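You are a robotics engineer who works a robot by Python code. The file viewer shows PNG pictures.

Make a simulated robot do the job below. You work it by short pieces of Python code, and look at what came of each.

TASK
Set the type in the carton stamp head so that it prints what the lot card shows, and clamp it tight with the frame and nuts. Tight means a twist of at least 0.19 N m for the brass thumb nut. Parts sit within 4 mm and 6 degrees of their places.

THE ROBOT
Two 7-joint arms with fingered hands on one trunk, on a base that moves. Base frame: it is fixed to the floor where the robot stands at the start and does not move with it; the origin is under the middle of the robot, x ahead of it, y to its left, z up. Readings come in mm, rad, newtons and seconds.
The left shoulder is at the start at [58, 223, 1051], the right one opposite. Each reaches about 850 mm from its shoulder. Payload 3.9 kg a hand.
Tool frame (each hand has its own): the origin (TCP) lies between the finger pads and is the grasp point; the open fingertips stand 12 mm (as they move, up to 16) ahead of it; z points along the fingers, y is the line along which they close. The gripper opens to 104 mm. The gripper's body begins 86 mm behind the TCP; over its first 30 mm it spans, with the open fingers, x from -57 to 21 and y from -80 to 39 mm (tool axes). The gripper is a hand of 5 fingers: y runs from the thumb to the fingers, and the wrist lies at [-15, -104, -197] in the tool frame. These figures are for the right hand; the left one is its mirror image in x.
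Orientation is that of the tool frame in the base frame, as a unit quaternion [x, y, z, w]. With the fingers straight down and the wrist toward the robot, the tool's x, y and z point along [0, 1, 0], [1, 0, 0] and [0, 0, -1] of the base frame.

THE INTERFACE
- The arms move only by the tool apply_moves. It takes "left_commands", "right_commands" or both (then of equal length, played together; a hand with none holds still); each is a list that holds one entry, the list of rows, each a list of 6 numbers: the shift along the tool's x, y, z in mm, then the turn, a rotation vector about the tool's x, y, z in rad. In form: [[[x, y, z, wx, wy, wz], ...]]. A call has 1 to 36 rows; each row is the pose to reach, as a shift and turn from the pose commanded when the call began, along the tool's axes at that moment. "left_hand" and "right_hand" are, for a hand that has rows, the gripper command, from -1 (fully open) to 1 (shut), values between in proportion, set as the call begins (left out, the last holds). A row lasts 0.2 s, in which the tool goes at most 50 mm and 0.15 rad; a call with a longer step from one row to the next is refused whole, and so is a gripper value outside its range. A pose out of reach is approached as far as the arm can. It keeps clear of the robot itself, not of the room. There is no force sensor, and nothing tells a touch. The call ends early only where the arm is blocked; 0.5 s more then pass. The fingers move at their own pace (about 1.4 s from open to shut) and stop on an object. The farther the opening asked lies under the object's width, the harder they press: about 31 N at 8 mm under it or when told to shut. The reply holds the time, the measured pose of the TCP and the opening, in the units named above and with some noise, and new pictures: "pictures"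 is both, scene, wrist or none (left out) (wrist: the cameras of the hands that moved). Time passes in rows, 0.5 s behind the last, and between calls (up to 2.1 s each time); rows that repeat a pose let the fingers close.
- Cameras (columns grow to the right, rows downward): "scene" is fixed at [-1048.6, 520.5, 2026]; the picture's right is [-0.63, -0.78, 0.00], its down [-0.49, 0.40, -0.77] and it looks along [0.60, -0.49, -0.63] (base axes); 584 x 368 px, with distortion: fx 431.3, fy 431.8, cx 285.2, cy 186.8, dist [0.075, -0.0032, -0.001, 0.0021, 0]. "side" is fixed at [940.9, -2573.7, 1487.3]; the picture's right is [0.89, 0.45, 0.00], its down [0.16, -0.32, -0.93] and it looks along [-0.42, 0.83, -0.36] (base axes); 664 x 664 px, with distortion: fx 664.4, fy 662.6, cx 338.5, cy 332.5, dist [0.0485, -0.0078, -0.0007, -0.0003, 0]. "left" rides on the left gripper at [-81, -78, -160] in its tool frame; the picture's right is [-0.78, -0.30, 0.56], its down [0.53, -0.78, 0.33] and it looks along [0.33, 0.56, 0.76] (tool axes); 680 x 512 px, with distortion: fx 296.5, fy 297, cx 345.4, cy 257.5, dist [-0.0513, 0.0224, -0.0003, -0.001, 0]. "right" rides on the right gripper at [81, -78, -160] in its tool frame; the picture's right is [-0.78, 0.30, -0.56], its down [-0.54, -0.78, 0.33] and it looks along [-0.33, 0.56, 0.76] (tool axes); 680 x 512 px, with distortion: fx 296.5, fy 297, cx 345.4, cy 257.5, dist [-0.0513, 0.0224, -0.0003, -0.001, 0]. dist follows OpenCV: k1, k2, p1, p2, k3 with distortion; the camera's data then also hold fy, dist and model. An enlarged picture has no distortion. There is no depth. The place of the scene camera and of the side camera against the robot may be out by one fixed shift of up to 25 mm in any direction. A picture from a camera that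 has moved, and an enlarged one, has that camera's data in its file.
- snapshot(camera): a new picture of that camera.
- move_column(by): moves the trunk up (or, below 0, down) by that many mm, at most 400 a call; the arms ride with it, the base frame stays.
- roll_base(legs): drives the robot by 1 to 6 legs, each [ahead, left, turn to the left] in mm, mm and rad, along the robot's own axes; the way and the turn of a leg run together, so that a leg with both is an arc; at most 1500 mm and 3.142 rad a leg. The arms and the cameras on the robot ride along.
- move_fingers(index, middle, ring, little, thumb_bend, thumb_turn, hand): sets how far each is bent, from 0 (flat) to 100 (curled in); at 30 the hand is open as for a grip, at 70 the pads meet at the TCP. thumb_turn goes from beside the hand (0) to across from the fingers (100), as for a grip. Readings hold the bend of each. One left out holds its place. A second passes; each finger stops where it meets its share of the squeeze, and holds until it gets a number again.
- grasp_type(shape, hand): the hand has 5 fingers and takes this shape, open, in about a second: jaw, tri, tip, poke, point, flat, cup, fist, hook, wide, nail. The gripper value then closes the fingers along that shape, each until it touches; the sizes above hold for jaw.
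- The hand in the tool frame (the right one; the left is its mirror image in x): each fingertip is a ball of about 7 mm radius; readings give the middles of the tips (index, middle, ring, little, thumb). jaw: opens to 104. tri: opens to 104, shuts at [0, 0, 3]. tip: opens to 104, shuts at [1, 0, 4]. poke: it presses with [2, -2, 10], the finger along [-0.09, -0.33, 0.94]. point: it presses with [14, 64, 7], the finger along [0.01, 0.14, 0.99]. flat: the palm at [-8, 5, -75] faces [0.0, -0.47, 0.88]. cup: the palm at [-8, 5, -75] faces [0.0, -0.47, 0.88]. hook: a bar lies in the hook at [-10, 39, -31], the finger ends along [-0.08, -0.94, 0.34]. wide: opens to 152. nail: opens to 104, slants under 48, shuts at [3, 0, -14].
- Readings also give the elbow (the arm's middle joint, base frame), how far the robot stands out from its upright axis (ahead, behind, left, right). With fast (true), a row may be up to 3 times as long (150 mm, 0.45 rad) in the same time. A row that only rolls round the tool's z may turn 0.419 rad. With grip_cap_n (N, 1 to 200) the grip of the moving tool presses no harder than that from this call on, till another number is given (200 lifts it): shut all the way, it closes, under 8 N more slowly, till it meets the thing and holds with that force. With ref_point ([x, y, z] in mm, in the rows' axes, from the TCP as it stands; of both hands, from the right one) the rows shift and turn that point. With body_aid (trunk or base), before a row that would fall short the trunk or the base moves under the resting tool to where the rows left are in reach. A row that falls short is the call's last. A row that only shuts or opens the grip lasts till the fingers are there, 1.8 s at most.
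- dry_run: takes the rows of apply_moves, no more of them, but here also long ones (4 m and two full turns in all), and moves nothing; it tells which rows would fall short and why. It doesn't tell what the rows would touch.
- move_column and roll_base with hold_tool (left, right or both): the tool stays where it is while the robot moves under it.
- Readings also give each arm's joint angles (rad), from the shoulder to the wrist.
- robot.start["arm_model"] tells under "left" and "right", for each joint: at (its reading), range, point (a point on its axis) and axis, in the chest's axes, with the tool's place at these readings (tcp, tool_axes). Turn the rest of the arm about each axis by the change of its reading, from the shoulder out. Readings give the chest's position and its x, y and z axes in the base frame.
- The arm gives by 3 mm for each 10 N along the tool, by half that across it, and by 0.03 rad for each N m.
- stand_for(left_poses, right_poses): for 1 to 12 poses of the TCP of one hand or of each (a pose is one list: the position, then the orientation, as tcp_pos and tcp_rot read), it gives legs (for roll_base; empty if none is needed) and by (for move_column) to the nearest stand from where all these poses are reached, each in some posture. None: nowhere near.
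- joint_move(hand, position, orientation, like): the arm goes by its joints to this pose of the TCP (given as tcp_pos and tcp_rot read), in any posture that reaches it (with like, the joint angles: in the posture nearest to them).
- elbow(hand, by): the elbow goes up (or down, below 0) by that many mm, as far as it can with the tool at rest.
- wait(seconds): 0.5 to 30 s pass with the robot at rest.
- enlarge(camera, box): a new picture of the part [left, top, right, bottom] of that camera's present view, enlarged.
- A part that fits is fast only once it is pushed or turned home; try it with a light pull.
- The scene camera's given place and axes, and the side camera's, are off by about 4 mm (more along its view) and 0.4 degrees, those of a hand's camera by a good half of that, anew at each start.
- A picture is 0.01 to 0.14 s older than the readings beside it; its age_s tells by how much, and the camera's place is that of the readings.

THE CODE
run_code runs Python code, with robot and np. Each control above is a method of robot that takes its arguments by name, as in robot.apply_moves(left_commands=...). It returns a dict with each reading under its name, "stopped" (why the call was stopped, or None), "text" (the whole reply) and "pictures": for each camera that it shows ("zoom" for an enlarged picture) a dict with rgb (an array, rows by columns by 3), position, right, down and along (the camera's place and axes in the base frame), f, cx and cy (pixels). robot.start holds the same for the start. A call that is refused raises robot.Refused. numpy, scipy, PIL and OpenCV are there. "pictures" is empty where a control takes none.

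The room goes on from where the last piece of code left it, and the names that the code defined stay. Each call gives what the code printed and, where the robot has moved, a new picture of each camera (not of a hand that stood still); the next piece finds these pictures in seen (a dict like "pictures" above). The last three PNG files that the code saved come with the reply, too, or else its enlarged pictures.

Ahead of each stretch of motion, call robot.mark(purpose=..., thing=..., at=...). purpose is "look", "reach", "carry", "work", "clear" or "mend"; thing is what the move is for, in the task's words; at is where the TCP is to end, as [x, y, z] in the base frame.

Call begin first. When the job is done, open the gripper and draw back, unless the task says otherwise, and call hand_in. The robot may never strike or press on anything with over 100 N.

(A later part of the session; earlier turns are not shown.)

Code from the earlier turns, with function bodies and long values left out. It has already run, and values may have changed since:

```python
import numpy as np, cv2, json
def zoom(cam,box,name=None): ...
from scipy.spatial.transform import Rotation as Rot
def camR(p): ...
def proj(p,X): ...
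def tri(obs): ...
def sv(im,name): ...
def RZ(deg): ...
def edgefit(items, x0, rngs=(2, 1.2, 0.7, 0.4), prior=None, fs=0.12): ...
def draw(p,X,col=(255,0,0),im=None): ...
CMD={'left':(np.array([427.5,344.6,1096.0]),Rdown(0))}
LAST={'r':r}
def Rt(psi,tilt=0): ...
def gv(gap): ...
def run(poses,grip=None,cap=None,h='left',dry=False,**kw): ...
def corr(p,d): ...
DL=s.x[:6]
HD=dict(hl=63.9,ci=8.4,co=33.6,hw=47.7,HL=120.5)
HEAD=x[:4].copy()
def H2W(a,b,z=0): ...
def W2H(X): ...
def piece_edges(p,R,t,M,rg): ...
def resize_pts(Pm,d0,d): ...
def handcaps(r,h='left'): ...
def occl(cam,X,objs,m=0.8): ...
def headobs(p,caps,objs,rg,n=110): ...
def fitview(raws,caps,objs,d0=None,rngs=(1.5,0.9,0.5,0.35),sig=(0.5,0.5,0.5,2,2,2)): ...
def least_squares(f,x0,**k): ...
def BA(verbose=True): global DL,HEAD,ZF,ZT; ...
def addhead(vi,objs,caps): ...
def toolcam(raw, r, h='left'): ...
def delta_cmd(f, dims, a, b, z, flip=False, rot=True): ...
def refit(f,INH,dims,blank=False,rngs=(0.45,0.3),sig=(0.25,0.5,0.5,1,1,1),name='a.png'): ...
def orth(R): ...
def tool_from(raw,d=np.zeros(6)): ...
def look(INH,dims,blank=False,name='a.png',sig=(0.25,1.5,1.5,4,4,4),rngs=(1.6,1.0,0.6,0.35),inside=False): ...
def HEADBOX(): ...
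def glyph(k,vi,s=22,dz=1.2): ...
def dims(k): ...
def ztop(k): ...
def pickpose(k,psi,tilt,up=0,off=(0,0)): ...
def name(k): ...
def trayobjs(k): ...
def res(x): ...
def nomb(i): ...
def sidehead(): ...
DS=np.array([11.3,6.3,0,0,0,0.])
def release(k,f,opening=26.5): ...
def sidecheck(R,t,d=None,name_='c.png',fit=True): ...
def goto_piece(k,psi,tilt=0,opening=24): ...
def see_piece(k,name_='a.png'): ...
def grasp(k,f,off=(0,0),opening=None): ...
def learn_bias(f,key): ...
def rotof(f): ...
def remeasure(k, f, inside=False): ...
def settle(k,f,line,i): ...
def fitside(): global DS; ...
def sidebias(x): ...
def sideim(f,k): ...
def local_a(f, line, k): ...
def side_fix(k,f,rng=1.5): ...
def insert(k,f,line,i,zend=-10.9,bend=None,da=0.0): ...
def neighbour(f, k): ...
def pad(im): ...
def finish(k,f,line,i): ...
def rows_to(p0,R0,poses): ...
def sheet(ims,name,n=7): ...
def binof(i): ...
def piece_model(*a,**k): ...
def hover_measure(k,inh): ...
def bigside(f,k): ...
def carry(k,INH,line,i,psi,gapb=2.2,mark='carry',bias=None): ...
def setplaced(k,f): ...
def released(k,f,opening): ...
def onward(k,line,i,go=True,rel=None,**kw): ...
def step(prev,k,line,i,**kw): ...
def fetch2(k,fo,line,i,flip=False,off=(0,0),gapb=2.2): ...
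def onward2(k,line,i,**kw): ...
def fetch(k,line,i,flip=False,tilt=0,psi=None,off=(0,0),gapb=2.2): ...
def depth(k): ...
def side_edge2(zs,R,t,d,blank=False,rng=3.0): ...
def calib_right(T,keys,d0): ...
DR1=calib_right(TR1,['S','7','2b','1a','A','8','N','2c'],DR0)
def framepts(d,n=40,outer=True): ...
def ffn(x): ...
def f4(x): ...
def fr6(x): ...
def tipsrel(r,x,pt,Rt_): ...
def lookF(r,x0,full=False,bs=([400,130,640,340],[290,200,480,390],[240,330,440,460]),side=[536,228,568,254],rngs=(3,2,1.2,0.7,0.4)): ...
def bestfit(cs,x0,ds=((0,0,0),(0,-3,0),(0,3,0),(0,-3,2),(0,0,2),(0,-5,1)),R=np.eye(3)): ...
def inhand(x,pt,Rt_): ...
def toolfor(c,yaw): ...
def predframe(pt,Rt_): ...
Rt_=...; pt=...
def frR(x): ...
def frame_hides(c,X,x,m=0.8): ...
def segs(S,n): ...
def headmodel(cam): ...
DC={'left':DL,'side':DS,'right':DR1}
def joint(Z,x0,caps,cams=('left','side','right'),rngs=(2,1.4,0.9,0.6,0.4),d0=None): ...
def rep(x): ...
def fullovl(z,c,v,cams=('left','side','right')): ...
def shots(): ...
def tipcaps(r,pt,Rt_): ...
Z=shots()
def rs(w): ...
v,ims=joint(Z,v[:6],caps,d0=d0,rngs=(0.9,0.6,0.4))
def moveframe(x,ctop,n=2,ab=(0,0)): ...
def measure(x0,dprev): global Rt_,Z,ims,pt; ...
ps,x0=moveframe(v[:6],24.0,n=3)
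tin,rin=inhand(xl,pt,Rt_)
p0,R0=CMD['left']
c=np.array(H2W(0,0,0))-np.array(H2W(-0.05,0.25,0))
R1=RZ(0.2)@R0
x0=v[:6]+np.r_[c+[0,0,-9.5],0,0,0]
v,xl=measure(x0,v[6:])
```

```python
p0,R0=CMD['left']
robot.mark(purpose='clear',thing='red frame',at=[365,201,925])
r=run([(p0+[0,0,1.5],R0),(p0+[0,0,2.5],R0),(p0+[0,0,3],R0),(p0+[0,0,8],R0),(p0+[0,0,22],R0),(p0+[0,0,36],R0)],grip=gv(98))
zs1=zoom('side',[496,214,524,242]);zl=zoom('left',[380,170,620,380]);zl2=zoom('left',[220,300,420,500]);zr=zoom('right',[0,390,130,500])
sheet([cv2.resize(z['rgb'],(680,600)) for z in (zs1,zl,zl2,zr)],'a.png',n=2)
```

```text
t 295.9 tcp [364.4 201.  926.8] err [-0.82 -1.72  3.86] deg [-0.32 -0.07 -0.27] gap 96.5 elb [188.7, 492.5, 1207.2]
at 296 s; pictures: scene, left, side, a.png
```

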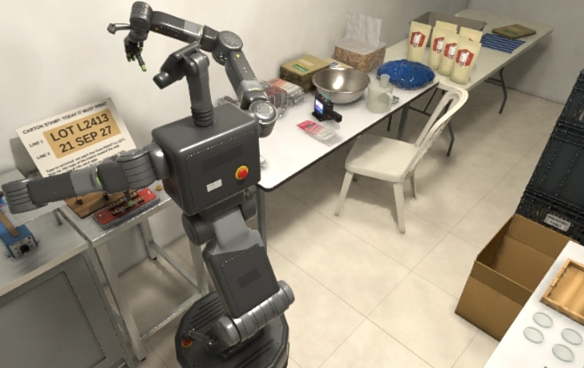

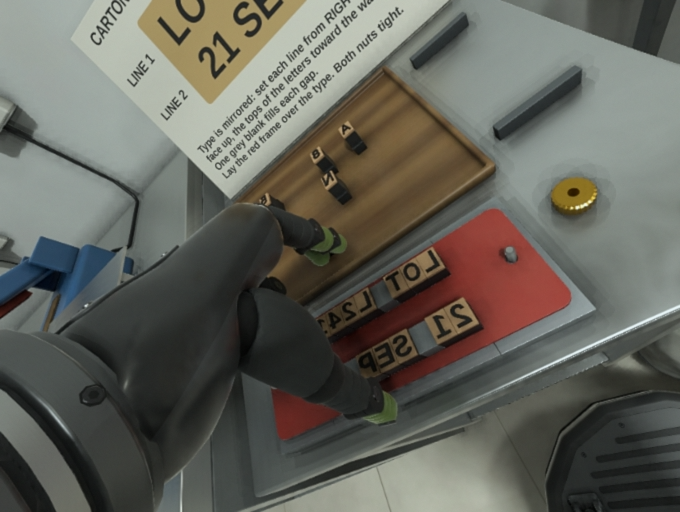

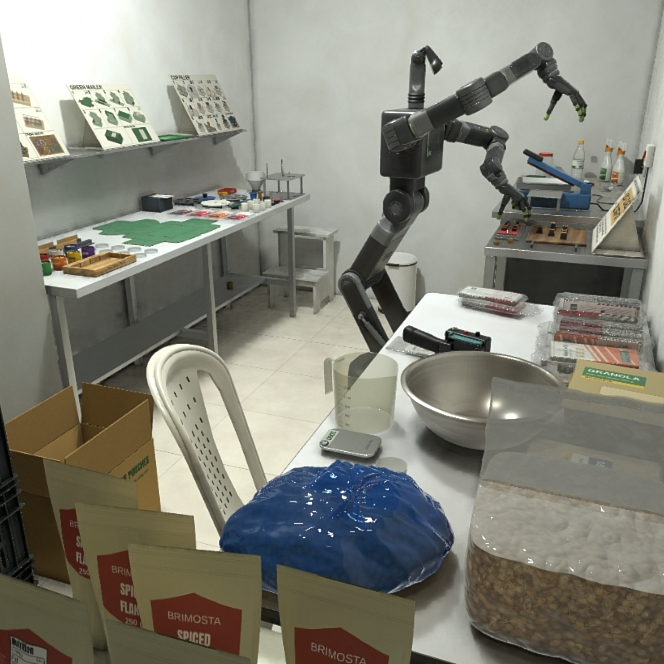

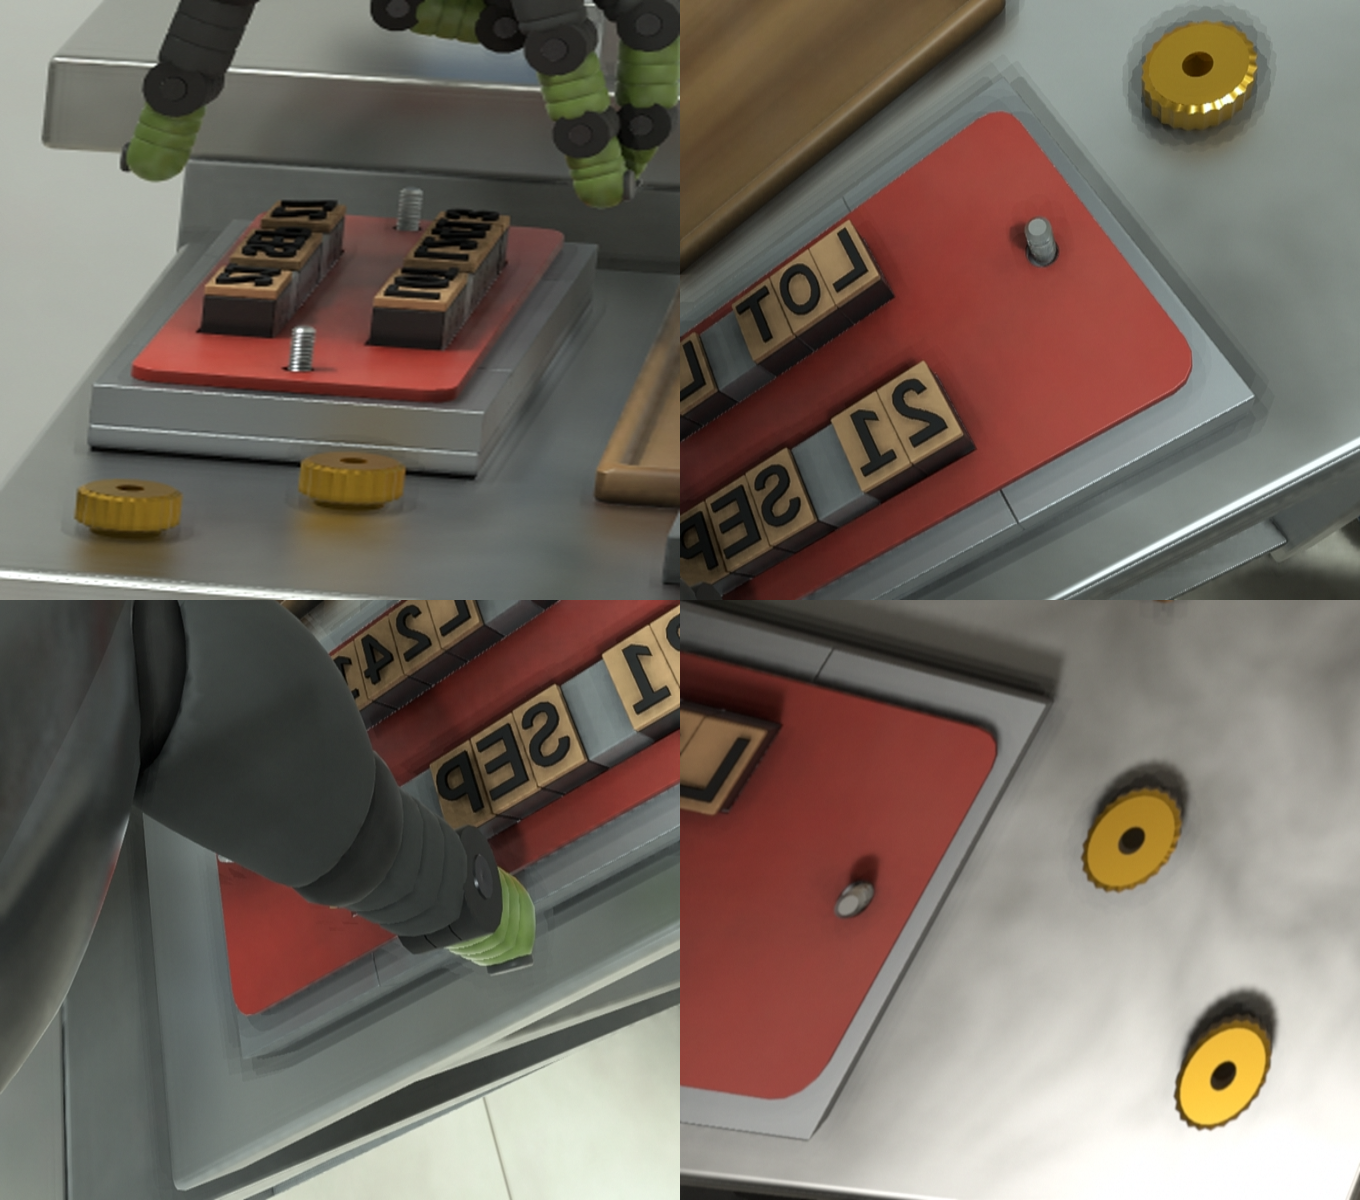

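```python
Z=dict(left=[zoom('left',b) for b in ([480,190,620,340],[400,280,560,400],[330,220,470,320],[240,400,380,510])],
      side=[zoom('side',b) for b in ([496,216,524,244],)],right=[zoom('right',b) for b in ([0,390,90,460],[0,440,80,505])])
pt,Rt_=tool_from(Z['left'][0]);caps=tipcaps(LAST['r'],pt,Rt_)
# hide what lies behind the type
for a in (21,-21): caps+=[(np.array(H2W(a+s,-62,12)),np.array(H2W(a+s,58,12)),8.5) for s in(-3,3)]
hm=headmodel
def headmodel(cam):
    hw,HL=HD['hw'],HD['HL'];S=[((hw,-HL,0),(hw,HL,0)),((-hw,-HL,0),(-hw,HL,0)),((-hw,-HL,0),(hw,-HL,0)),((-hw,HL,0),(hw,HL,0))]
    Pm,Dm=segs(S,0.7);R=RZ(HEAD[3]);return Pm@R.T+HEAD[:3],Dm@R.T
x0=np.r_[H2W(0,0,4.3),180+HEAD[3],0,0]
xl,q=edgefit([(corr(z,DL),fr6) for z in Z['left']],x0,rngs=(3,2,1.2,0.7,0.4));print(xl,q)
d0=np.r_[camR(corr(Z['left'][0],DL)).T@(x0[:3]-xl[:3]),0,0,0, 1.55,1.5,-0.7,0.03,-0.64,-0.95, 0.12,0.05,0.32,-1.25,2.75,-0.38]
v,ims=joint(Z,x0,caps,d0=d0,rngs=(1.2,0.8,0.6,0.4));rep(v[:6]);print(v[6:].reshape(-1,6))
sheet([ims[0],ims[3],ims[4],ims[5]],'a.png',n=2)
VF=v.copy()
zn=dict(left=zoom('left',[540,165,610,225]),s1=zoom('side',[506,233,515,242]),s2=zoom('side',[497,234,506,243]),s3=zoom('side',[504,226,513,235]),s4=zoom('side',[508.5,220,517.5,229]),ls=zoom('left',[490,235,530,275]))
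sheet([cv2.resize(z['rgb'],(460,460)) for z in zn.values()],'b.png',n=3)
```

```text
[358.9  201.16 886.57 185.37  -1.3    1.08] {'n': 184, 'med': 0.062, 'inl': 0.78}
{('left', 0): (274, 0.97), ('left', 1): (238, 0.92), ('side', 0): (333, 0.76), ('side', 1): (274, 0.72), ('right', 0): (135, 0.95), ('right', 1): (127, 0.92)}
centre (a,b,z) [-0.2   0.25  4.13] yaw err -0.19 tilt [-0.   0.3] holes [[-0.56, -101.61, 0.09], [0.11, 102.12, 0.18]]
[[-0.86  0.92  0.07  0.15  1.22  0.48]
 [ 2.09  0.27  0.16 -0.42 -0.8  -0.8 ]
 [ 0.7  -0.28 -0.22 -1.89  3.37  0.36]]
at 296 s; pictures: a.png, b.png
```

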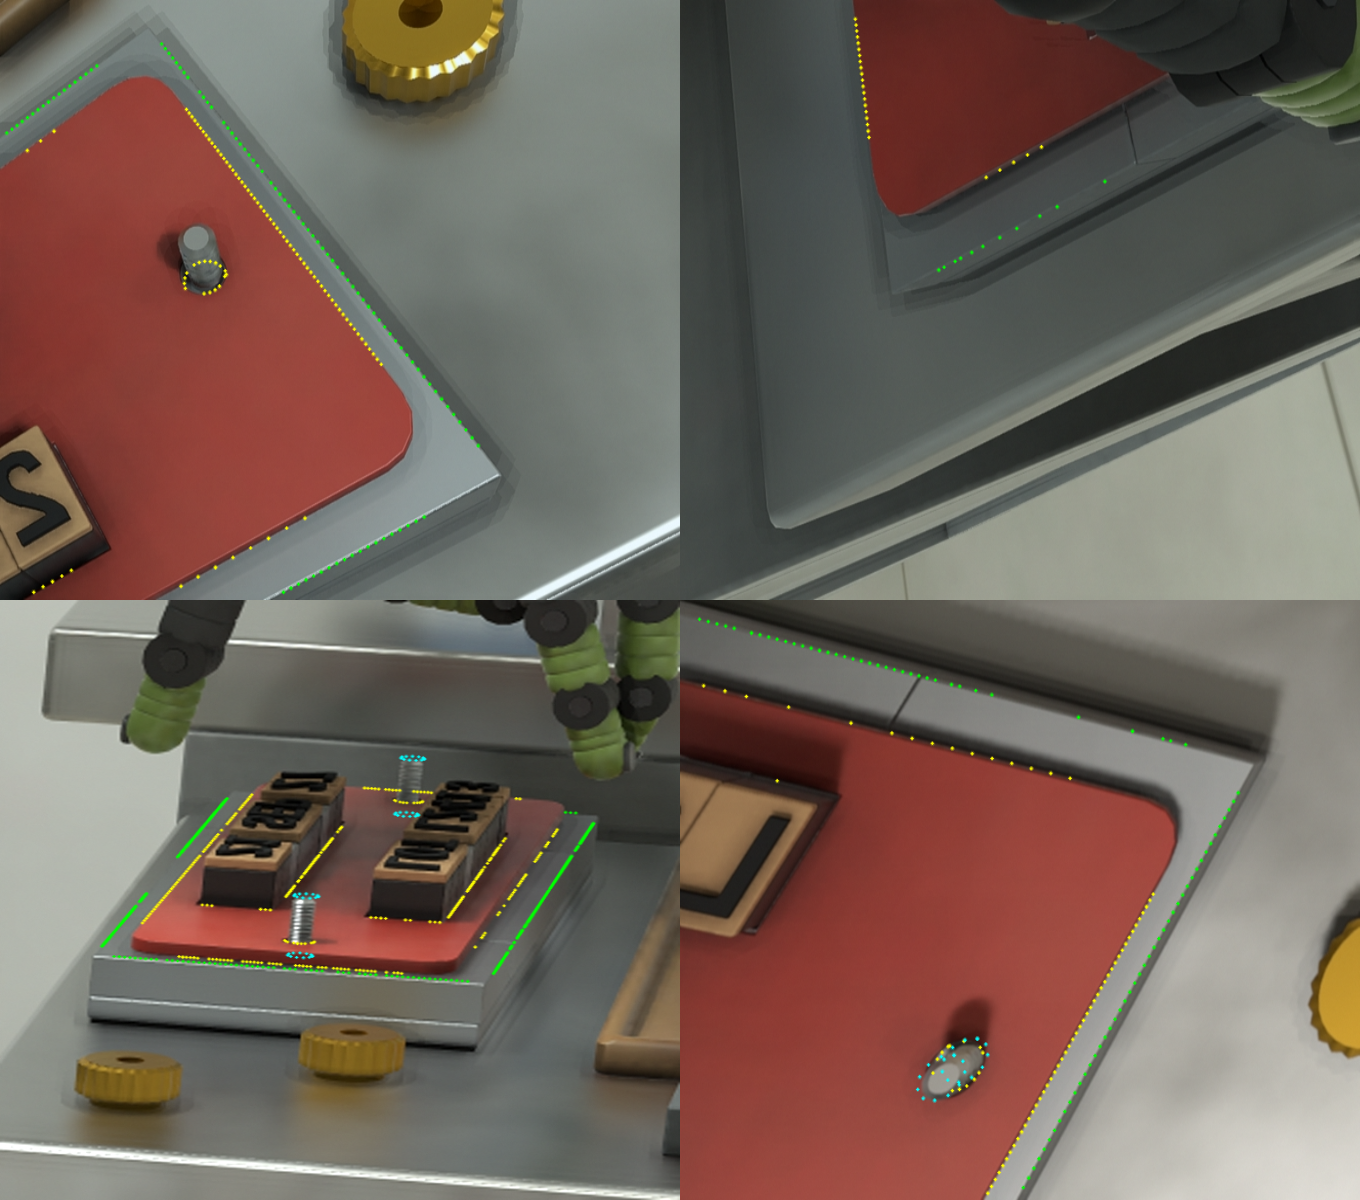

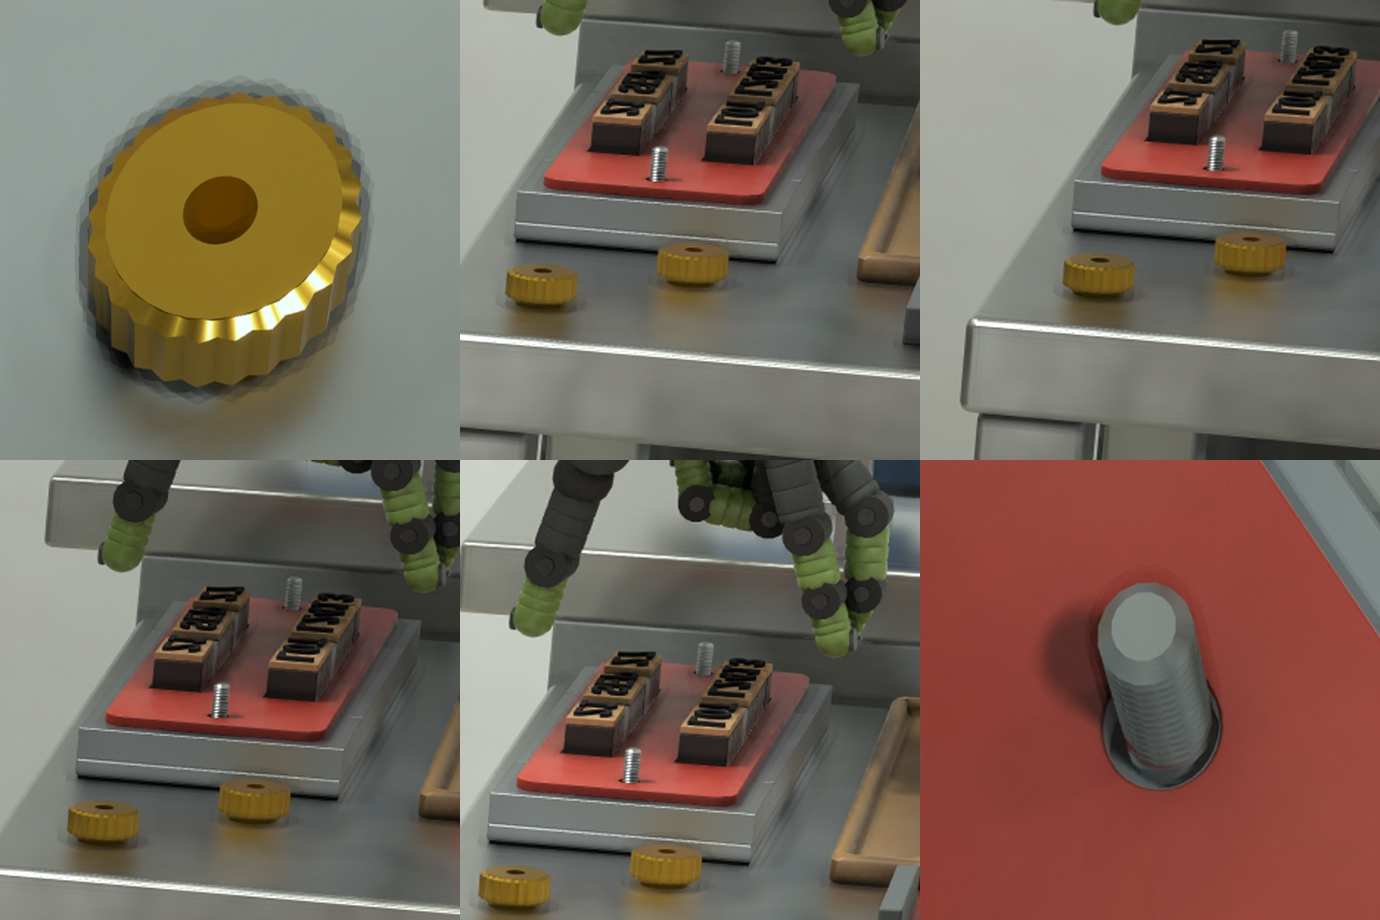

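```python
dL,dS,dR=VF[6:12]+DL,VF[12:18]+DS,VF[18:24]+DR1
def circ(c,r,n=48,t0=0,t1=2*np.pi):
    t=np.linspace(t0,t1,n,endpoint=False);return np.c_[r*np.cos(t),r*np.sin(t),0*t]+c,np.c_[-np.sin(t),np.cos(t),0*t]
zl=corr(zn['left'],dL)
zr1=corr(zoom('right',[75,412,120,452]),dR);zr2=corr(zoom('right',[95,455,140,497]),dR)
zsd=corr(zoom('side',[494,224,520,246]),dS)
h,w=zl['rgb'].shape[:2]
print(zl['rgb'].shape,zr1['rgb'].shape,zsd['rgb'].shape)
def darkcentre(p,box=None):
    im=p['rgb'].astype(float);y=(im[...,0]-im[...,2]>55).astype(np.uint8)
    y=cv2.morphologyEx(y,cv2.MORPH_CLOSE,np.ones((5,5)));cn,_=cv2.findContours(y,cv2.RETR_EXTERNAL,cv2.CHAIN_APPROX_NONE);c=max(cn,key=cv2.contourArea)
    m=np.zeros_like(y);cv2.fillPoly(m,[cv2.convexHull(c)],1);m=cv2.erode(m,np.ones((61,61)))
    g=im[...,1];k=(g<0.62*np.median(g[m>0]))&(m>0);n,lab,st,ce=cv2.connectedComponentsWithStats(k.astype(np.uint8));return ce[1+st[1:,4].argmax()]
u_l,u_r1,u_r2=darkcentre(zl),darkcentre(zr1),darkcentre(zr2);print(u_l,u_r1,u_r2)
N1=tri([(zl,u_l),(zr1,u_r1)]);print(N1)
```

```text
(513, 680, 3) (513, 680, 3) (664, 664, 3)
[325.31 234.1 ] [344.21 278.46] [342.31 268.7 ]
(array([397.  ,  45.52, 873.51]), [0.06, 0.06])
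at 296 s; pictures: 1064_zoom.png, 1065_zoom.png, 1066_zoom.png
```

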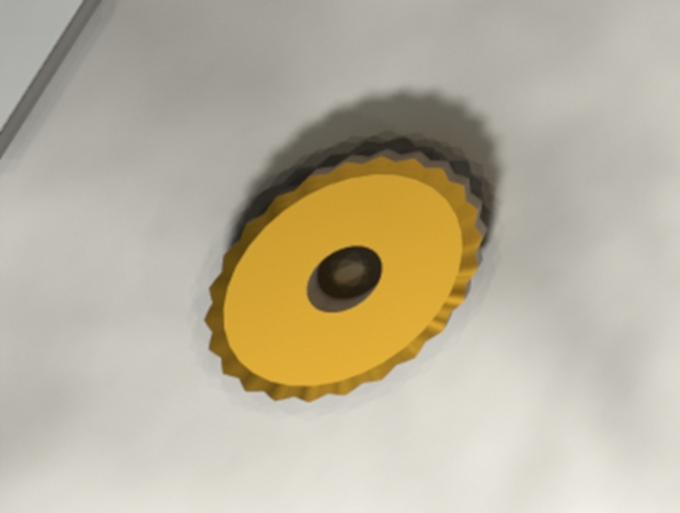

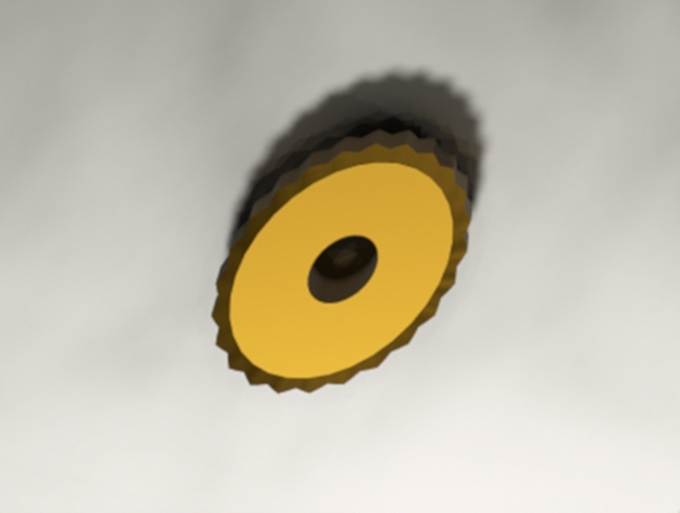

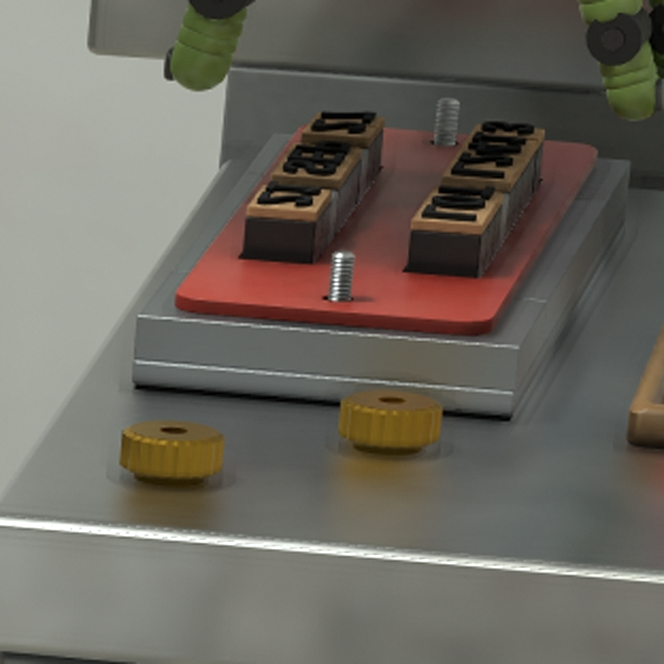

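```python
a=tri([(zl,u_l),(zr1,u_r1),(zsd,np.array([391.5,400.]))]);b=tri([(zr2,u_r2),(zsd,np.array([173.5,430.5]))]);print(a,b)
def nutfn(x): 
    A,B=circ(x[:3],x[3]),circ(x[:3],x[4],24);return np.r_[A[0],B[0]],np.r_[A[1],B[1]]
xn,q=edgefit([(zl,nutfn),(zr1,nutfn)],np.r_[a[0],10.2,3.2],rngs=(0.8,0.5,0.3));print(xn,q)
N1=xn[:3].copy();N2=b[0].copy()
def nutdraw(p,c,im=None,R=np.eye(3),H=11.5):
    X=np.r_[circ([0,0,0],xn[3])[0],circ([0,0,0],xn[4],16)[0],circ([0,0,-1.2],12)[0],circ([0,0,-9],12)[0],circ([0,0,-H],9)[0]]
    return draw(p,X@R.T+c,(255,0,0),im)
im=nutdraw(zsd,N2,nutdraw(zsd,N1))
im=cv2.resize(im[340:520,90:470],None,fx=3.4,fy=3.4,interpolation=cv2.INTER_CUBIC)
sv(im,'a.png');sheet([nutdraw(zl,N1),nutdraw(zr1,N1)],'b.png',n=2)
zst=corr(zn['ls'],dL);S1=tri([(zst,np.array([223/460*513+(680-513)/2,166/460*513])),(zsd,np.array([343.5,254.]))]) if False else None
print(zn['ls']['rgb'].shape)
```

```text
(array([396.9 ,  45.41, 873.02]), [0.34, 0.06, 0.36]) (array([356.15, -12.06, 872.95]), [0.01, 0.01])
[396.99  45.53 873.58  10.69   3.34] {'n': 116, 'med': 0.041, 'inl': 1.0}
(513, 680, 3)
at 296 s; pictures: a.png, b.png
```

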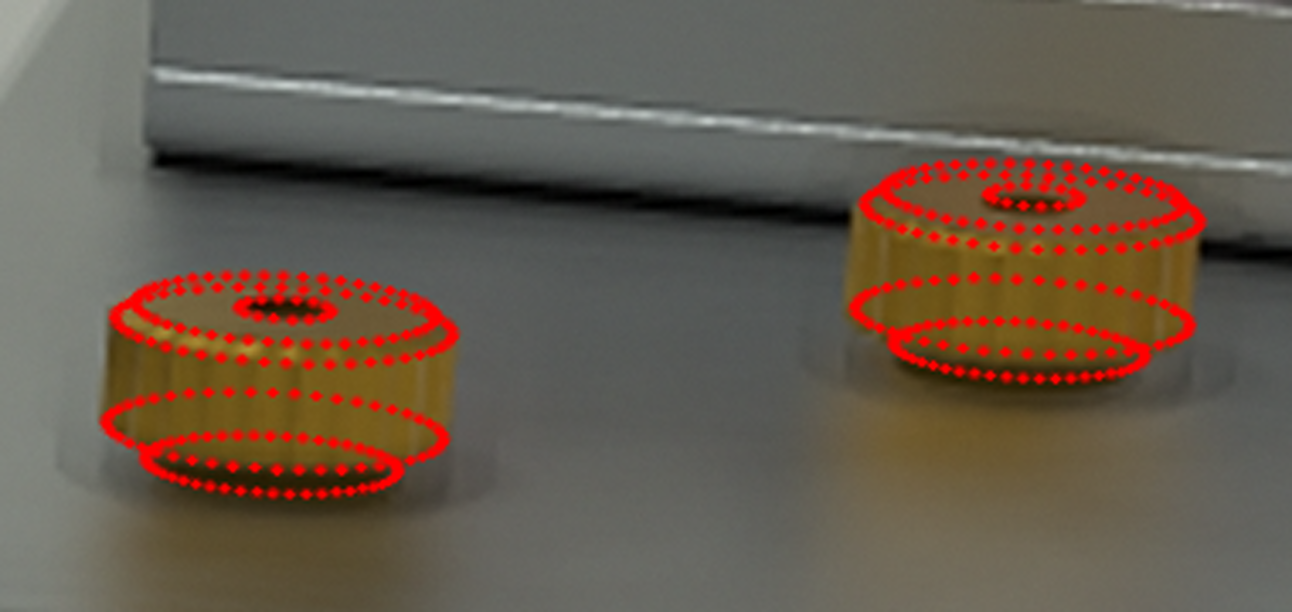

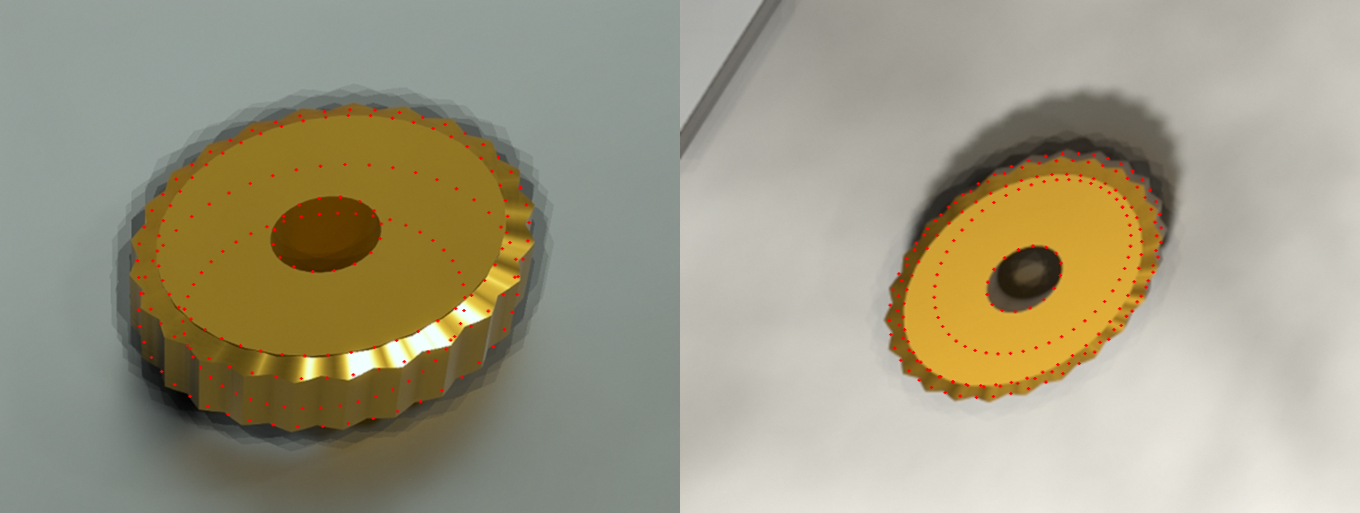

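```python
N1=np.array([397.0,45.5,873.3]);N2=np.array([356.2,-12.1,873.2])
SR=np.array(H2W(0,-101.87,17));SLf=np.array(H2W(0,101.87,17));print(SR,SLf)
def dryturn(S,psis,z=895):
    p0,R0=CMD['left'];poses=[(np.r_[S[:2],925],Rt(psis[0]))]+[(np.r_[S[:2],z],Rt(p)) for p in psis]
    rows=rows_to(p0,R0,poses);t=robot.dry_run(left_commands=[rows])['text'];return t
for S in (SR,SLf):
    print(dryturn(S,list(range(10,161,10)))[:700]);print('--')
    print(dryturn(S,list(range(10,-261,-10)))[:700]);print('=====')
print(LAST['r']['left_joint angles'],[j['range'] for j in robot.start['arm_model']['left']['joints']] if 'joints' in robot.start['arm_model']['left'] else robot.start['arm_model']['left'].keys())
```

```text
[369.67  99.86 897.9 ] [349.53 302.6  897.9 ]
left hand would fall short: row 11, 12, 13, 14, 15, 16, 17 (row 11: joint 6, 7 at its end (1 is at the shoulder); short by 3.0 mm and 0.209 rad; another posture of the arm reaches the last pose; with body_aid the robot looks for a place from which the rows are in reach)
left fingertips at the last pose, as now bent (base frame): [[319.0, 126.0, 894.0], [314.0, 110.0, 894.0], [367.0, 73.0, 954.0], [364.0, 61.0, 960.0], [423.0, 79.0, 896.0]]
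--
left hand would fall short: row 29 (row 29: joint 7 at its end (1 is at the shoulder); short by 0.0 mm and 0.07 rad; another posture of the arm reaches the last pose; with body_aid the robot looks for a place from which the rows are in reach)
left fingertips at the last pose, as now bent (base frame): [[367.0, 155.0, 894.0], [351.0, 153.0, 894.0], [346.0, 88.0, 954.0], [334.0, 85.0, 960.0], [379.0, 43.0, 896.0]]
=====
left hand would fall short: row 13, 14, 15, 16, 17 (row 13: joint 6, 7 at its end (1 is at the shoulder); short by 1.0 mm and 0.157 rad; another posture of the arm reaches the last pose; with body_aid the robot looks for a place from which the rows are in reach)
left fingertips at the last pose, as now bent (base frame): [[299.0, 328.0, 893.0], [293.0, 312.0, 893.0], [347.0, 276.0, 953.0], [344.0, 264.0, 959.0], [403.0, 282.0, 896.0]]
--
left hand would fall short: row 27, 28, 29 (row 27: joint 7 at its end (1 is at the shoulder); short by 0.0 mm and 0.07 rad; another posture of the arm reaches the last pose; with body_aid the robot looks for a place from which the rows are in reach)
left fingertips at the last pose, as now bent (base frame): [[347.0, 358.0, 893.0], [330.0, 355.0, 893.0], [326.0, 290.0, 953.0], [314.0, 287.0, 959.0], [359.0, 246.0, 895.0]]
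=====
[1.234, 1.023, -1.826, 2.33, 0.354, -1.306, 1.679] dict_keys(['at', 'range', 'point', 'axis', 'slides', 'tcp', 'tool_axes'])
at 296 s; pictures: scene, side
```

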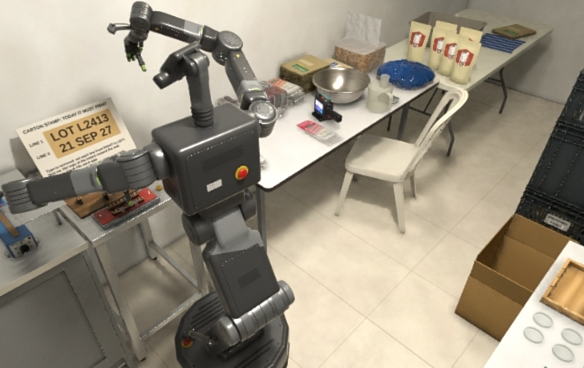

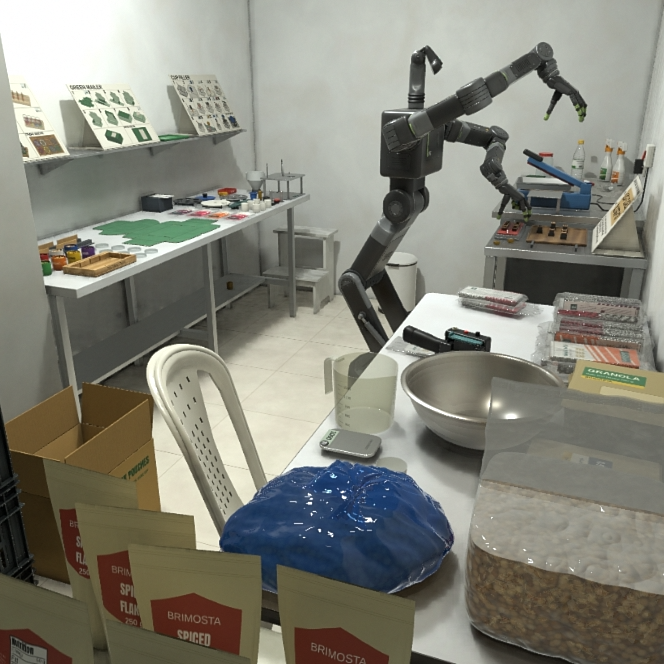

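```python
robot.mark(purpose='reach',thing='brass thumb nut (right)',at=[397,45.5,870])
r=robot.grasp_type(shape='tip',hand='left');LAST['r']=r
def bias(psi):
    c,s=np.cos(np.radians(psi-5.6)),np.sin(np.radians(psi-5.6))
    return np.array([-2.2+0.7*c+0.8*s,-0.5+0.7*s-0.8*c,2.4])
def at(c,psi,g=(-0.3,-1,-3.5)):
    R=Rt(psi);return np.array(c,float)-R@np.array(g,float)-bias(psi),R
p0,R0=CMD['left'];pa=25
p1,R1=at(N1+[0,0,20],pa)
w=np.array([0.5,1,1,1,0.8,0.4]);ts=np.cumsum(w)/w.sum();zz=[p0[2],p0[2],p0[2]-1,p0[2]-8,p1[2]+9,p1[2]]
rv=Rot.from_matrix(R0.T@R1).as_rotvec()
poses=[(np.r_[(p0+(p1-p0)*t)[:2],z],R0@Rot.from_rotvec(rv*t).as_matrix()) for t,z in zip(ts,zz)]
for p,R in poses: print(W2H(p).round(0))
print(run(poses,dry=True))
```

```text
[  8. -16.  42.]
[ 12. -50.  42.]
[ 15. -83.  41.]
[  19. -117.   34.]
[  22. -144.   16.]
[  24. -157.    7.]
every row is in reach
at 297 s; pictures: scene, side
```

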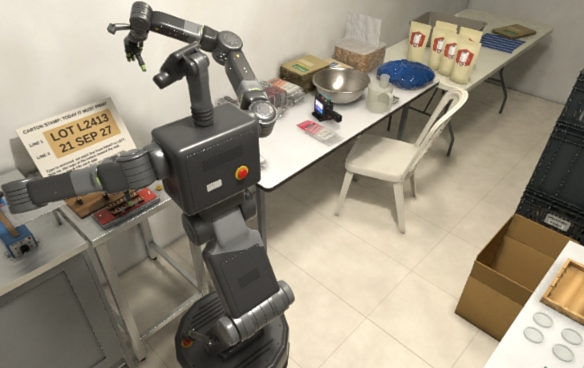

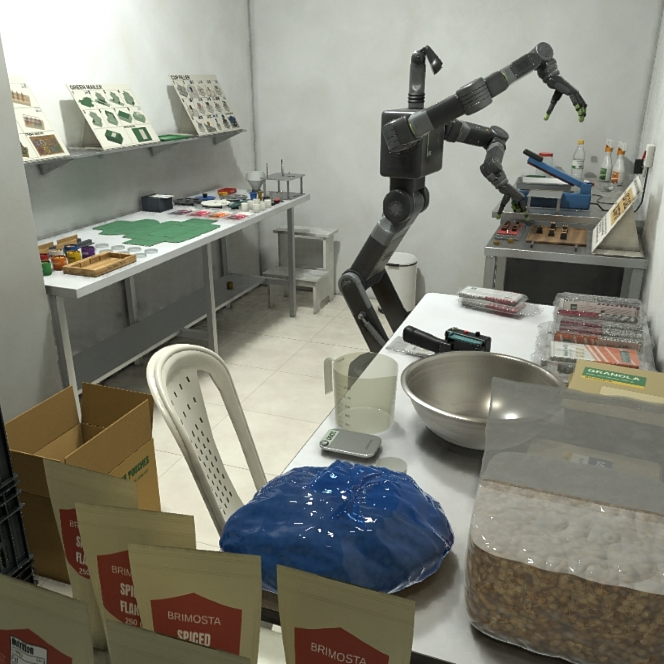

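```python
r=run(poses,grip=gv(42),cap=10)
def nutfit(z,c0,d=np.zeros(6),free=False,R0=np.eye(3),rngs=(2,1.2,0.7,0.4),zpr=None,mask=None):
    p=corr(z,DL+d)
    def fn(x):
        R=Rot.from_rotvec(np.radians([x[3],x[4],0])).as_matrix()@R0 if free else R0
        A,B=circ([0,0,0],10.69,72),circ([0,0,0],3.34,36);return np.r_[A[0],B[0]]@R.T+x[:3],np.r_[A[1],B[1]]@R.T
    x0=np.r_[c0,0,0] if free else np.array(c0,float)
    pr=(lambda x:[(x[2]-zpr[0])/zpr[1]*0.1]) if zpr else None
    x,q=edgefit([(p,fn)],x0,rngs=rngs,prior=pr,fs=0.06);return x,q,draw(p,fn(x)[0])
def holeuv(z):
    im=z['rgb'].astype(float);y=((im[...,0]-im[...,2]>30)&(im[...,0]>im[...,1]*1.05)&(im[...,1]>im[...,0]*0.55)&(im[...,2]<0.55*im[...,1])).astype(np.uint8)
    return y
def zoomat(cam,X,half,d=None):
    raw=robot.snapshot(camera=cam)['pictures'][cam];u,v=proj(corr(raw,DC[cam] if d is None else d),np.array([X],float))[0]
    return zoom(cam,[u-half,v-half*0.755,u+half,v+half*0.755] if cam!='side' else [u-half,v-half,u+half,v+half])
z=zoomat('left',N1,50);pt,Rt_=tool_from(z)
x,q,im=nutfit(z,N1,zpr=(N1[2],0.3),rngs=(3,2,1.2,0.7,0.4));print(x,q,'in tool',(x-pt)@Rt_,r['left_fingertips'])
zsd=zoomat('side',N1+[0,0,10],12)
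sheet([cv2.resize(i,(680,560)) for i in (im,zsd['rgb'])],'a.png',n=2)
```

```text
t 299.1 tcp [399.8  46.4 889.6] err [ 0.75 -0.82  2.2 ] deg [0.06 0.1  0.16] gap 41.6 elb [290.8, 315.8, 1134.7]  
[398.35  44.42 873.91] {'n': 93, 'med': 0.02, 'inl': 0.97} in tool [ 0.1  -2.05 16.72] [[0.1, 28.0, 3.6], [8.8, -2.5, -47.4], [24.6, -7.7, -56.1], [37.1, -8.3, -61.8], [-0.1, -29.4, 2.9]]
at 299 s; pictures: scene, left, side, a.png
```

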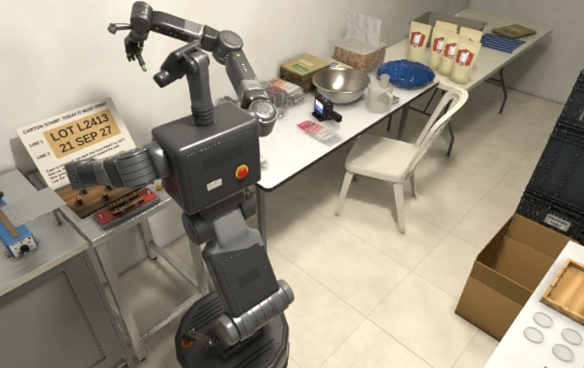

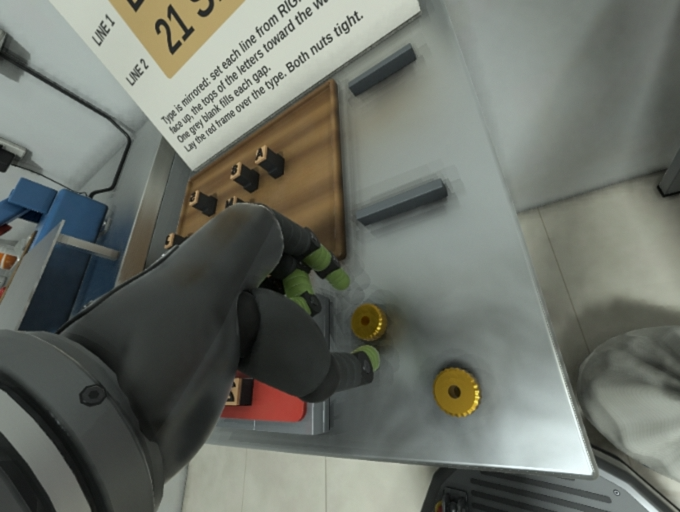

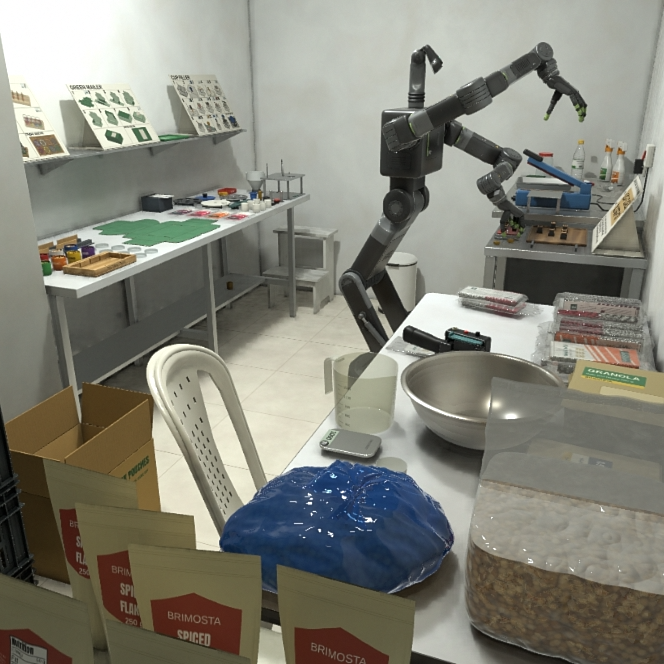

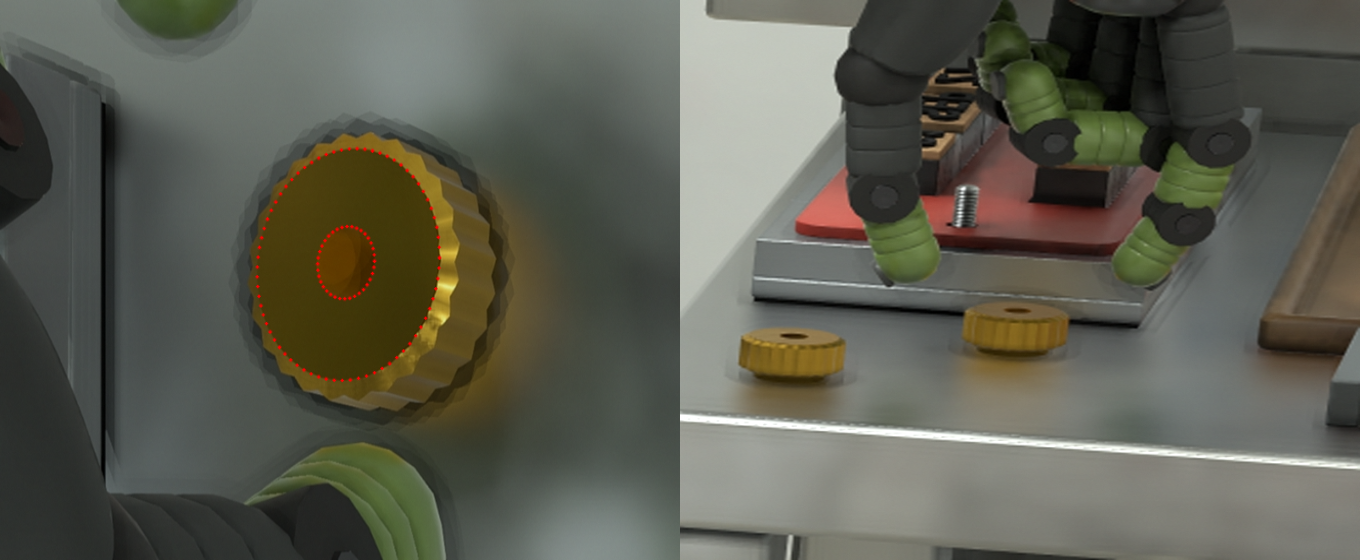

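```python
p0,R0=CMD['left'];dl=R0@np.array([0.2,-1.35,18.4])
r=run([(p0+dl*[1,1,0.5],R0),(p0+dl*[1,1,0.85],R0),(p0+dl,R0)],grip=gv(36))
zs0=zoomat('side',N1,12)
r=run([(p0+dl,R0)],grip=1,cap=10)
z=zoomat('left',N1,45);pt,Rt_=tool_from(z)
x,q,im=nutfit(z,pt+Rt_@[0,-0.7,-1.8],zpr=(pt[2]+1.8,0.3),rngs=(3,2,1.2,0.7,0.4));print(x,q,'in tool',(x-pt)@Rt_,r['left_fingertips'])
zsd=zoomat('side',N1,12)
sheet([cv2.resize(i,(660,600)) for i in (im,zs0['rgb'],zsd['rgb'])],'a.png',n=2)
```

```text
t 300.1 tcp [397.5  45.6 872.2] err [-0.25 -1.23  3.2 ] deg [ 0.03  0.25 -0.09] gap 35.3 elb [286.6, 312.7, 1124.8]  
t 301.7 tcp [397.1  47.3 871.4] err [-0.65  0.47  2.4 ] deg [-0.04  0.16  0.07] gap 17.6 elb [286.6, 312.7, 1124.8]  
[395.87  43.61 874.23] {'n': 96, 'med': 0.033, 'inl': 0.99} in tool [-0.59 -1.96 -1.82] [[-1.2, 16.0, 4.2], [9.4, -4.2, -52.8], [25.1, -7.0, -61.1], [36.0, -7.1, -65.6], [0.4, -18.0, 3.4]]
at 302 s; pictures: scene, left, side, a.png
```

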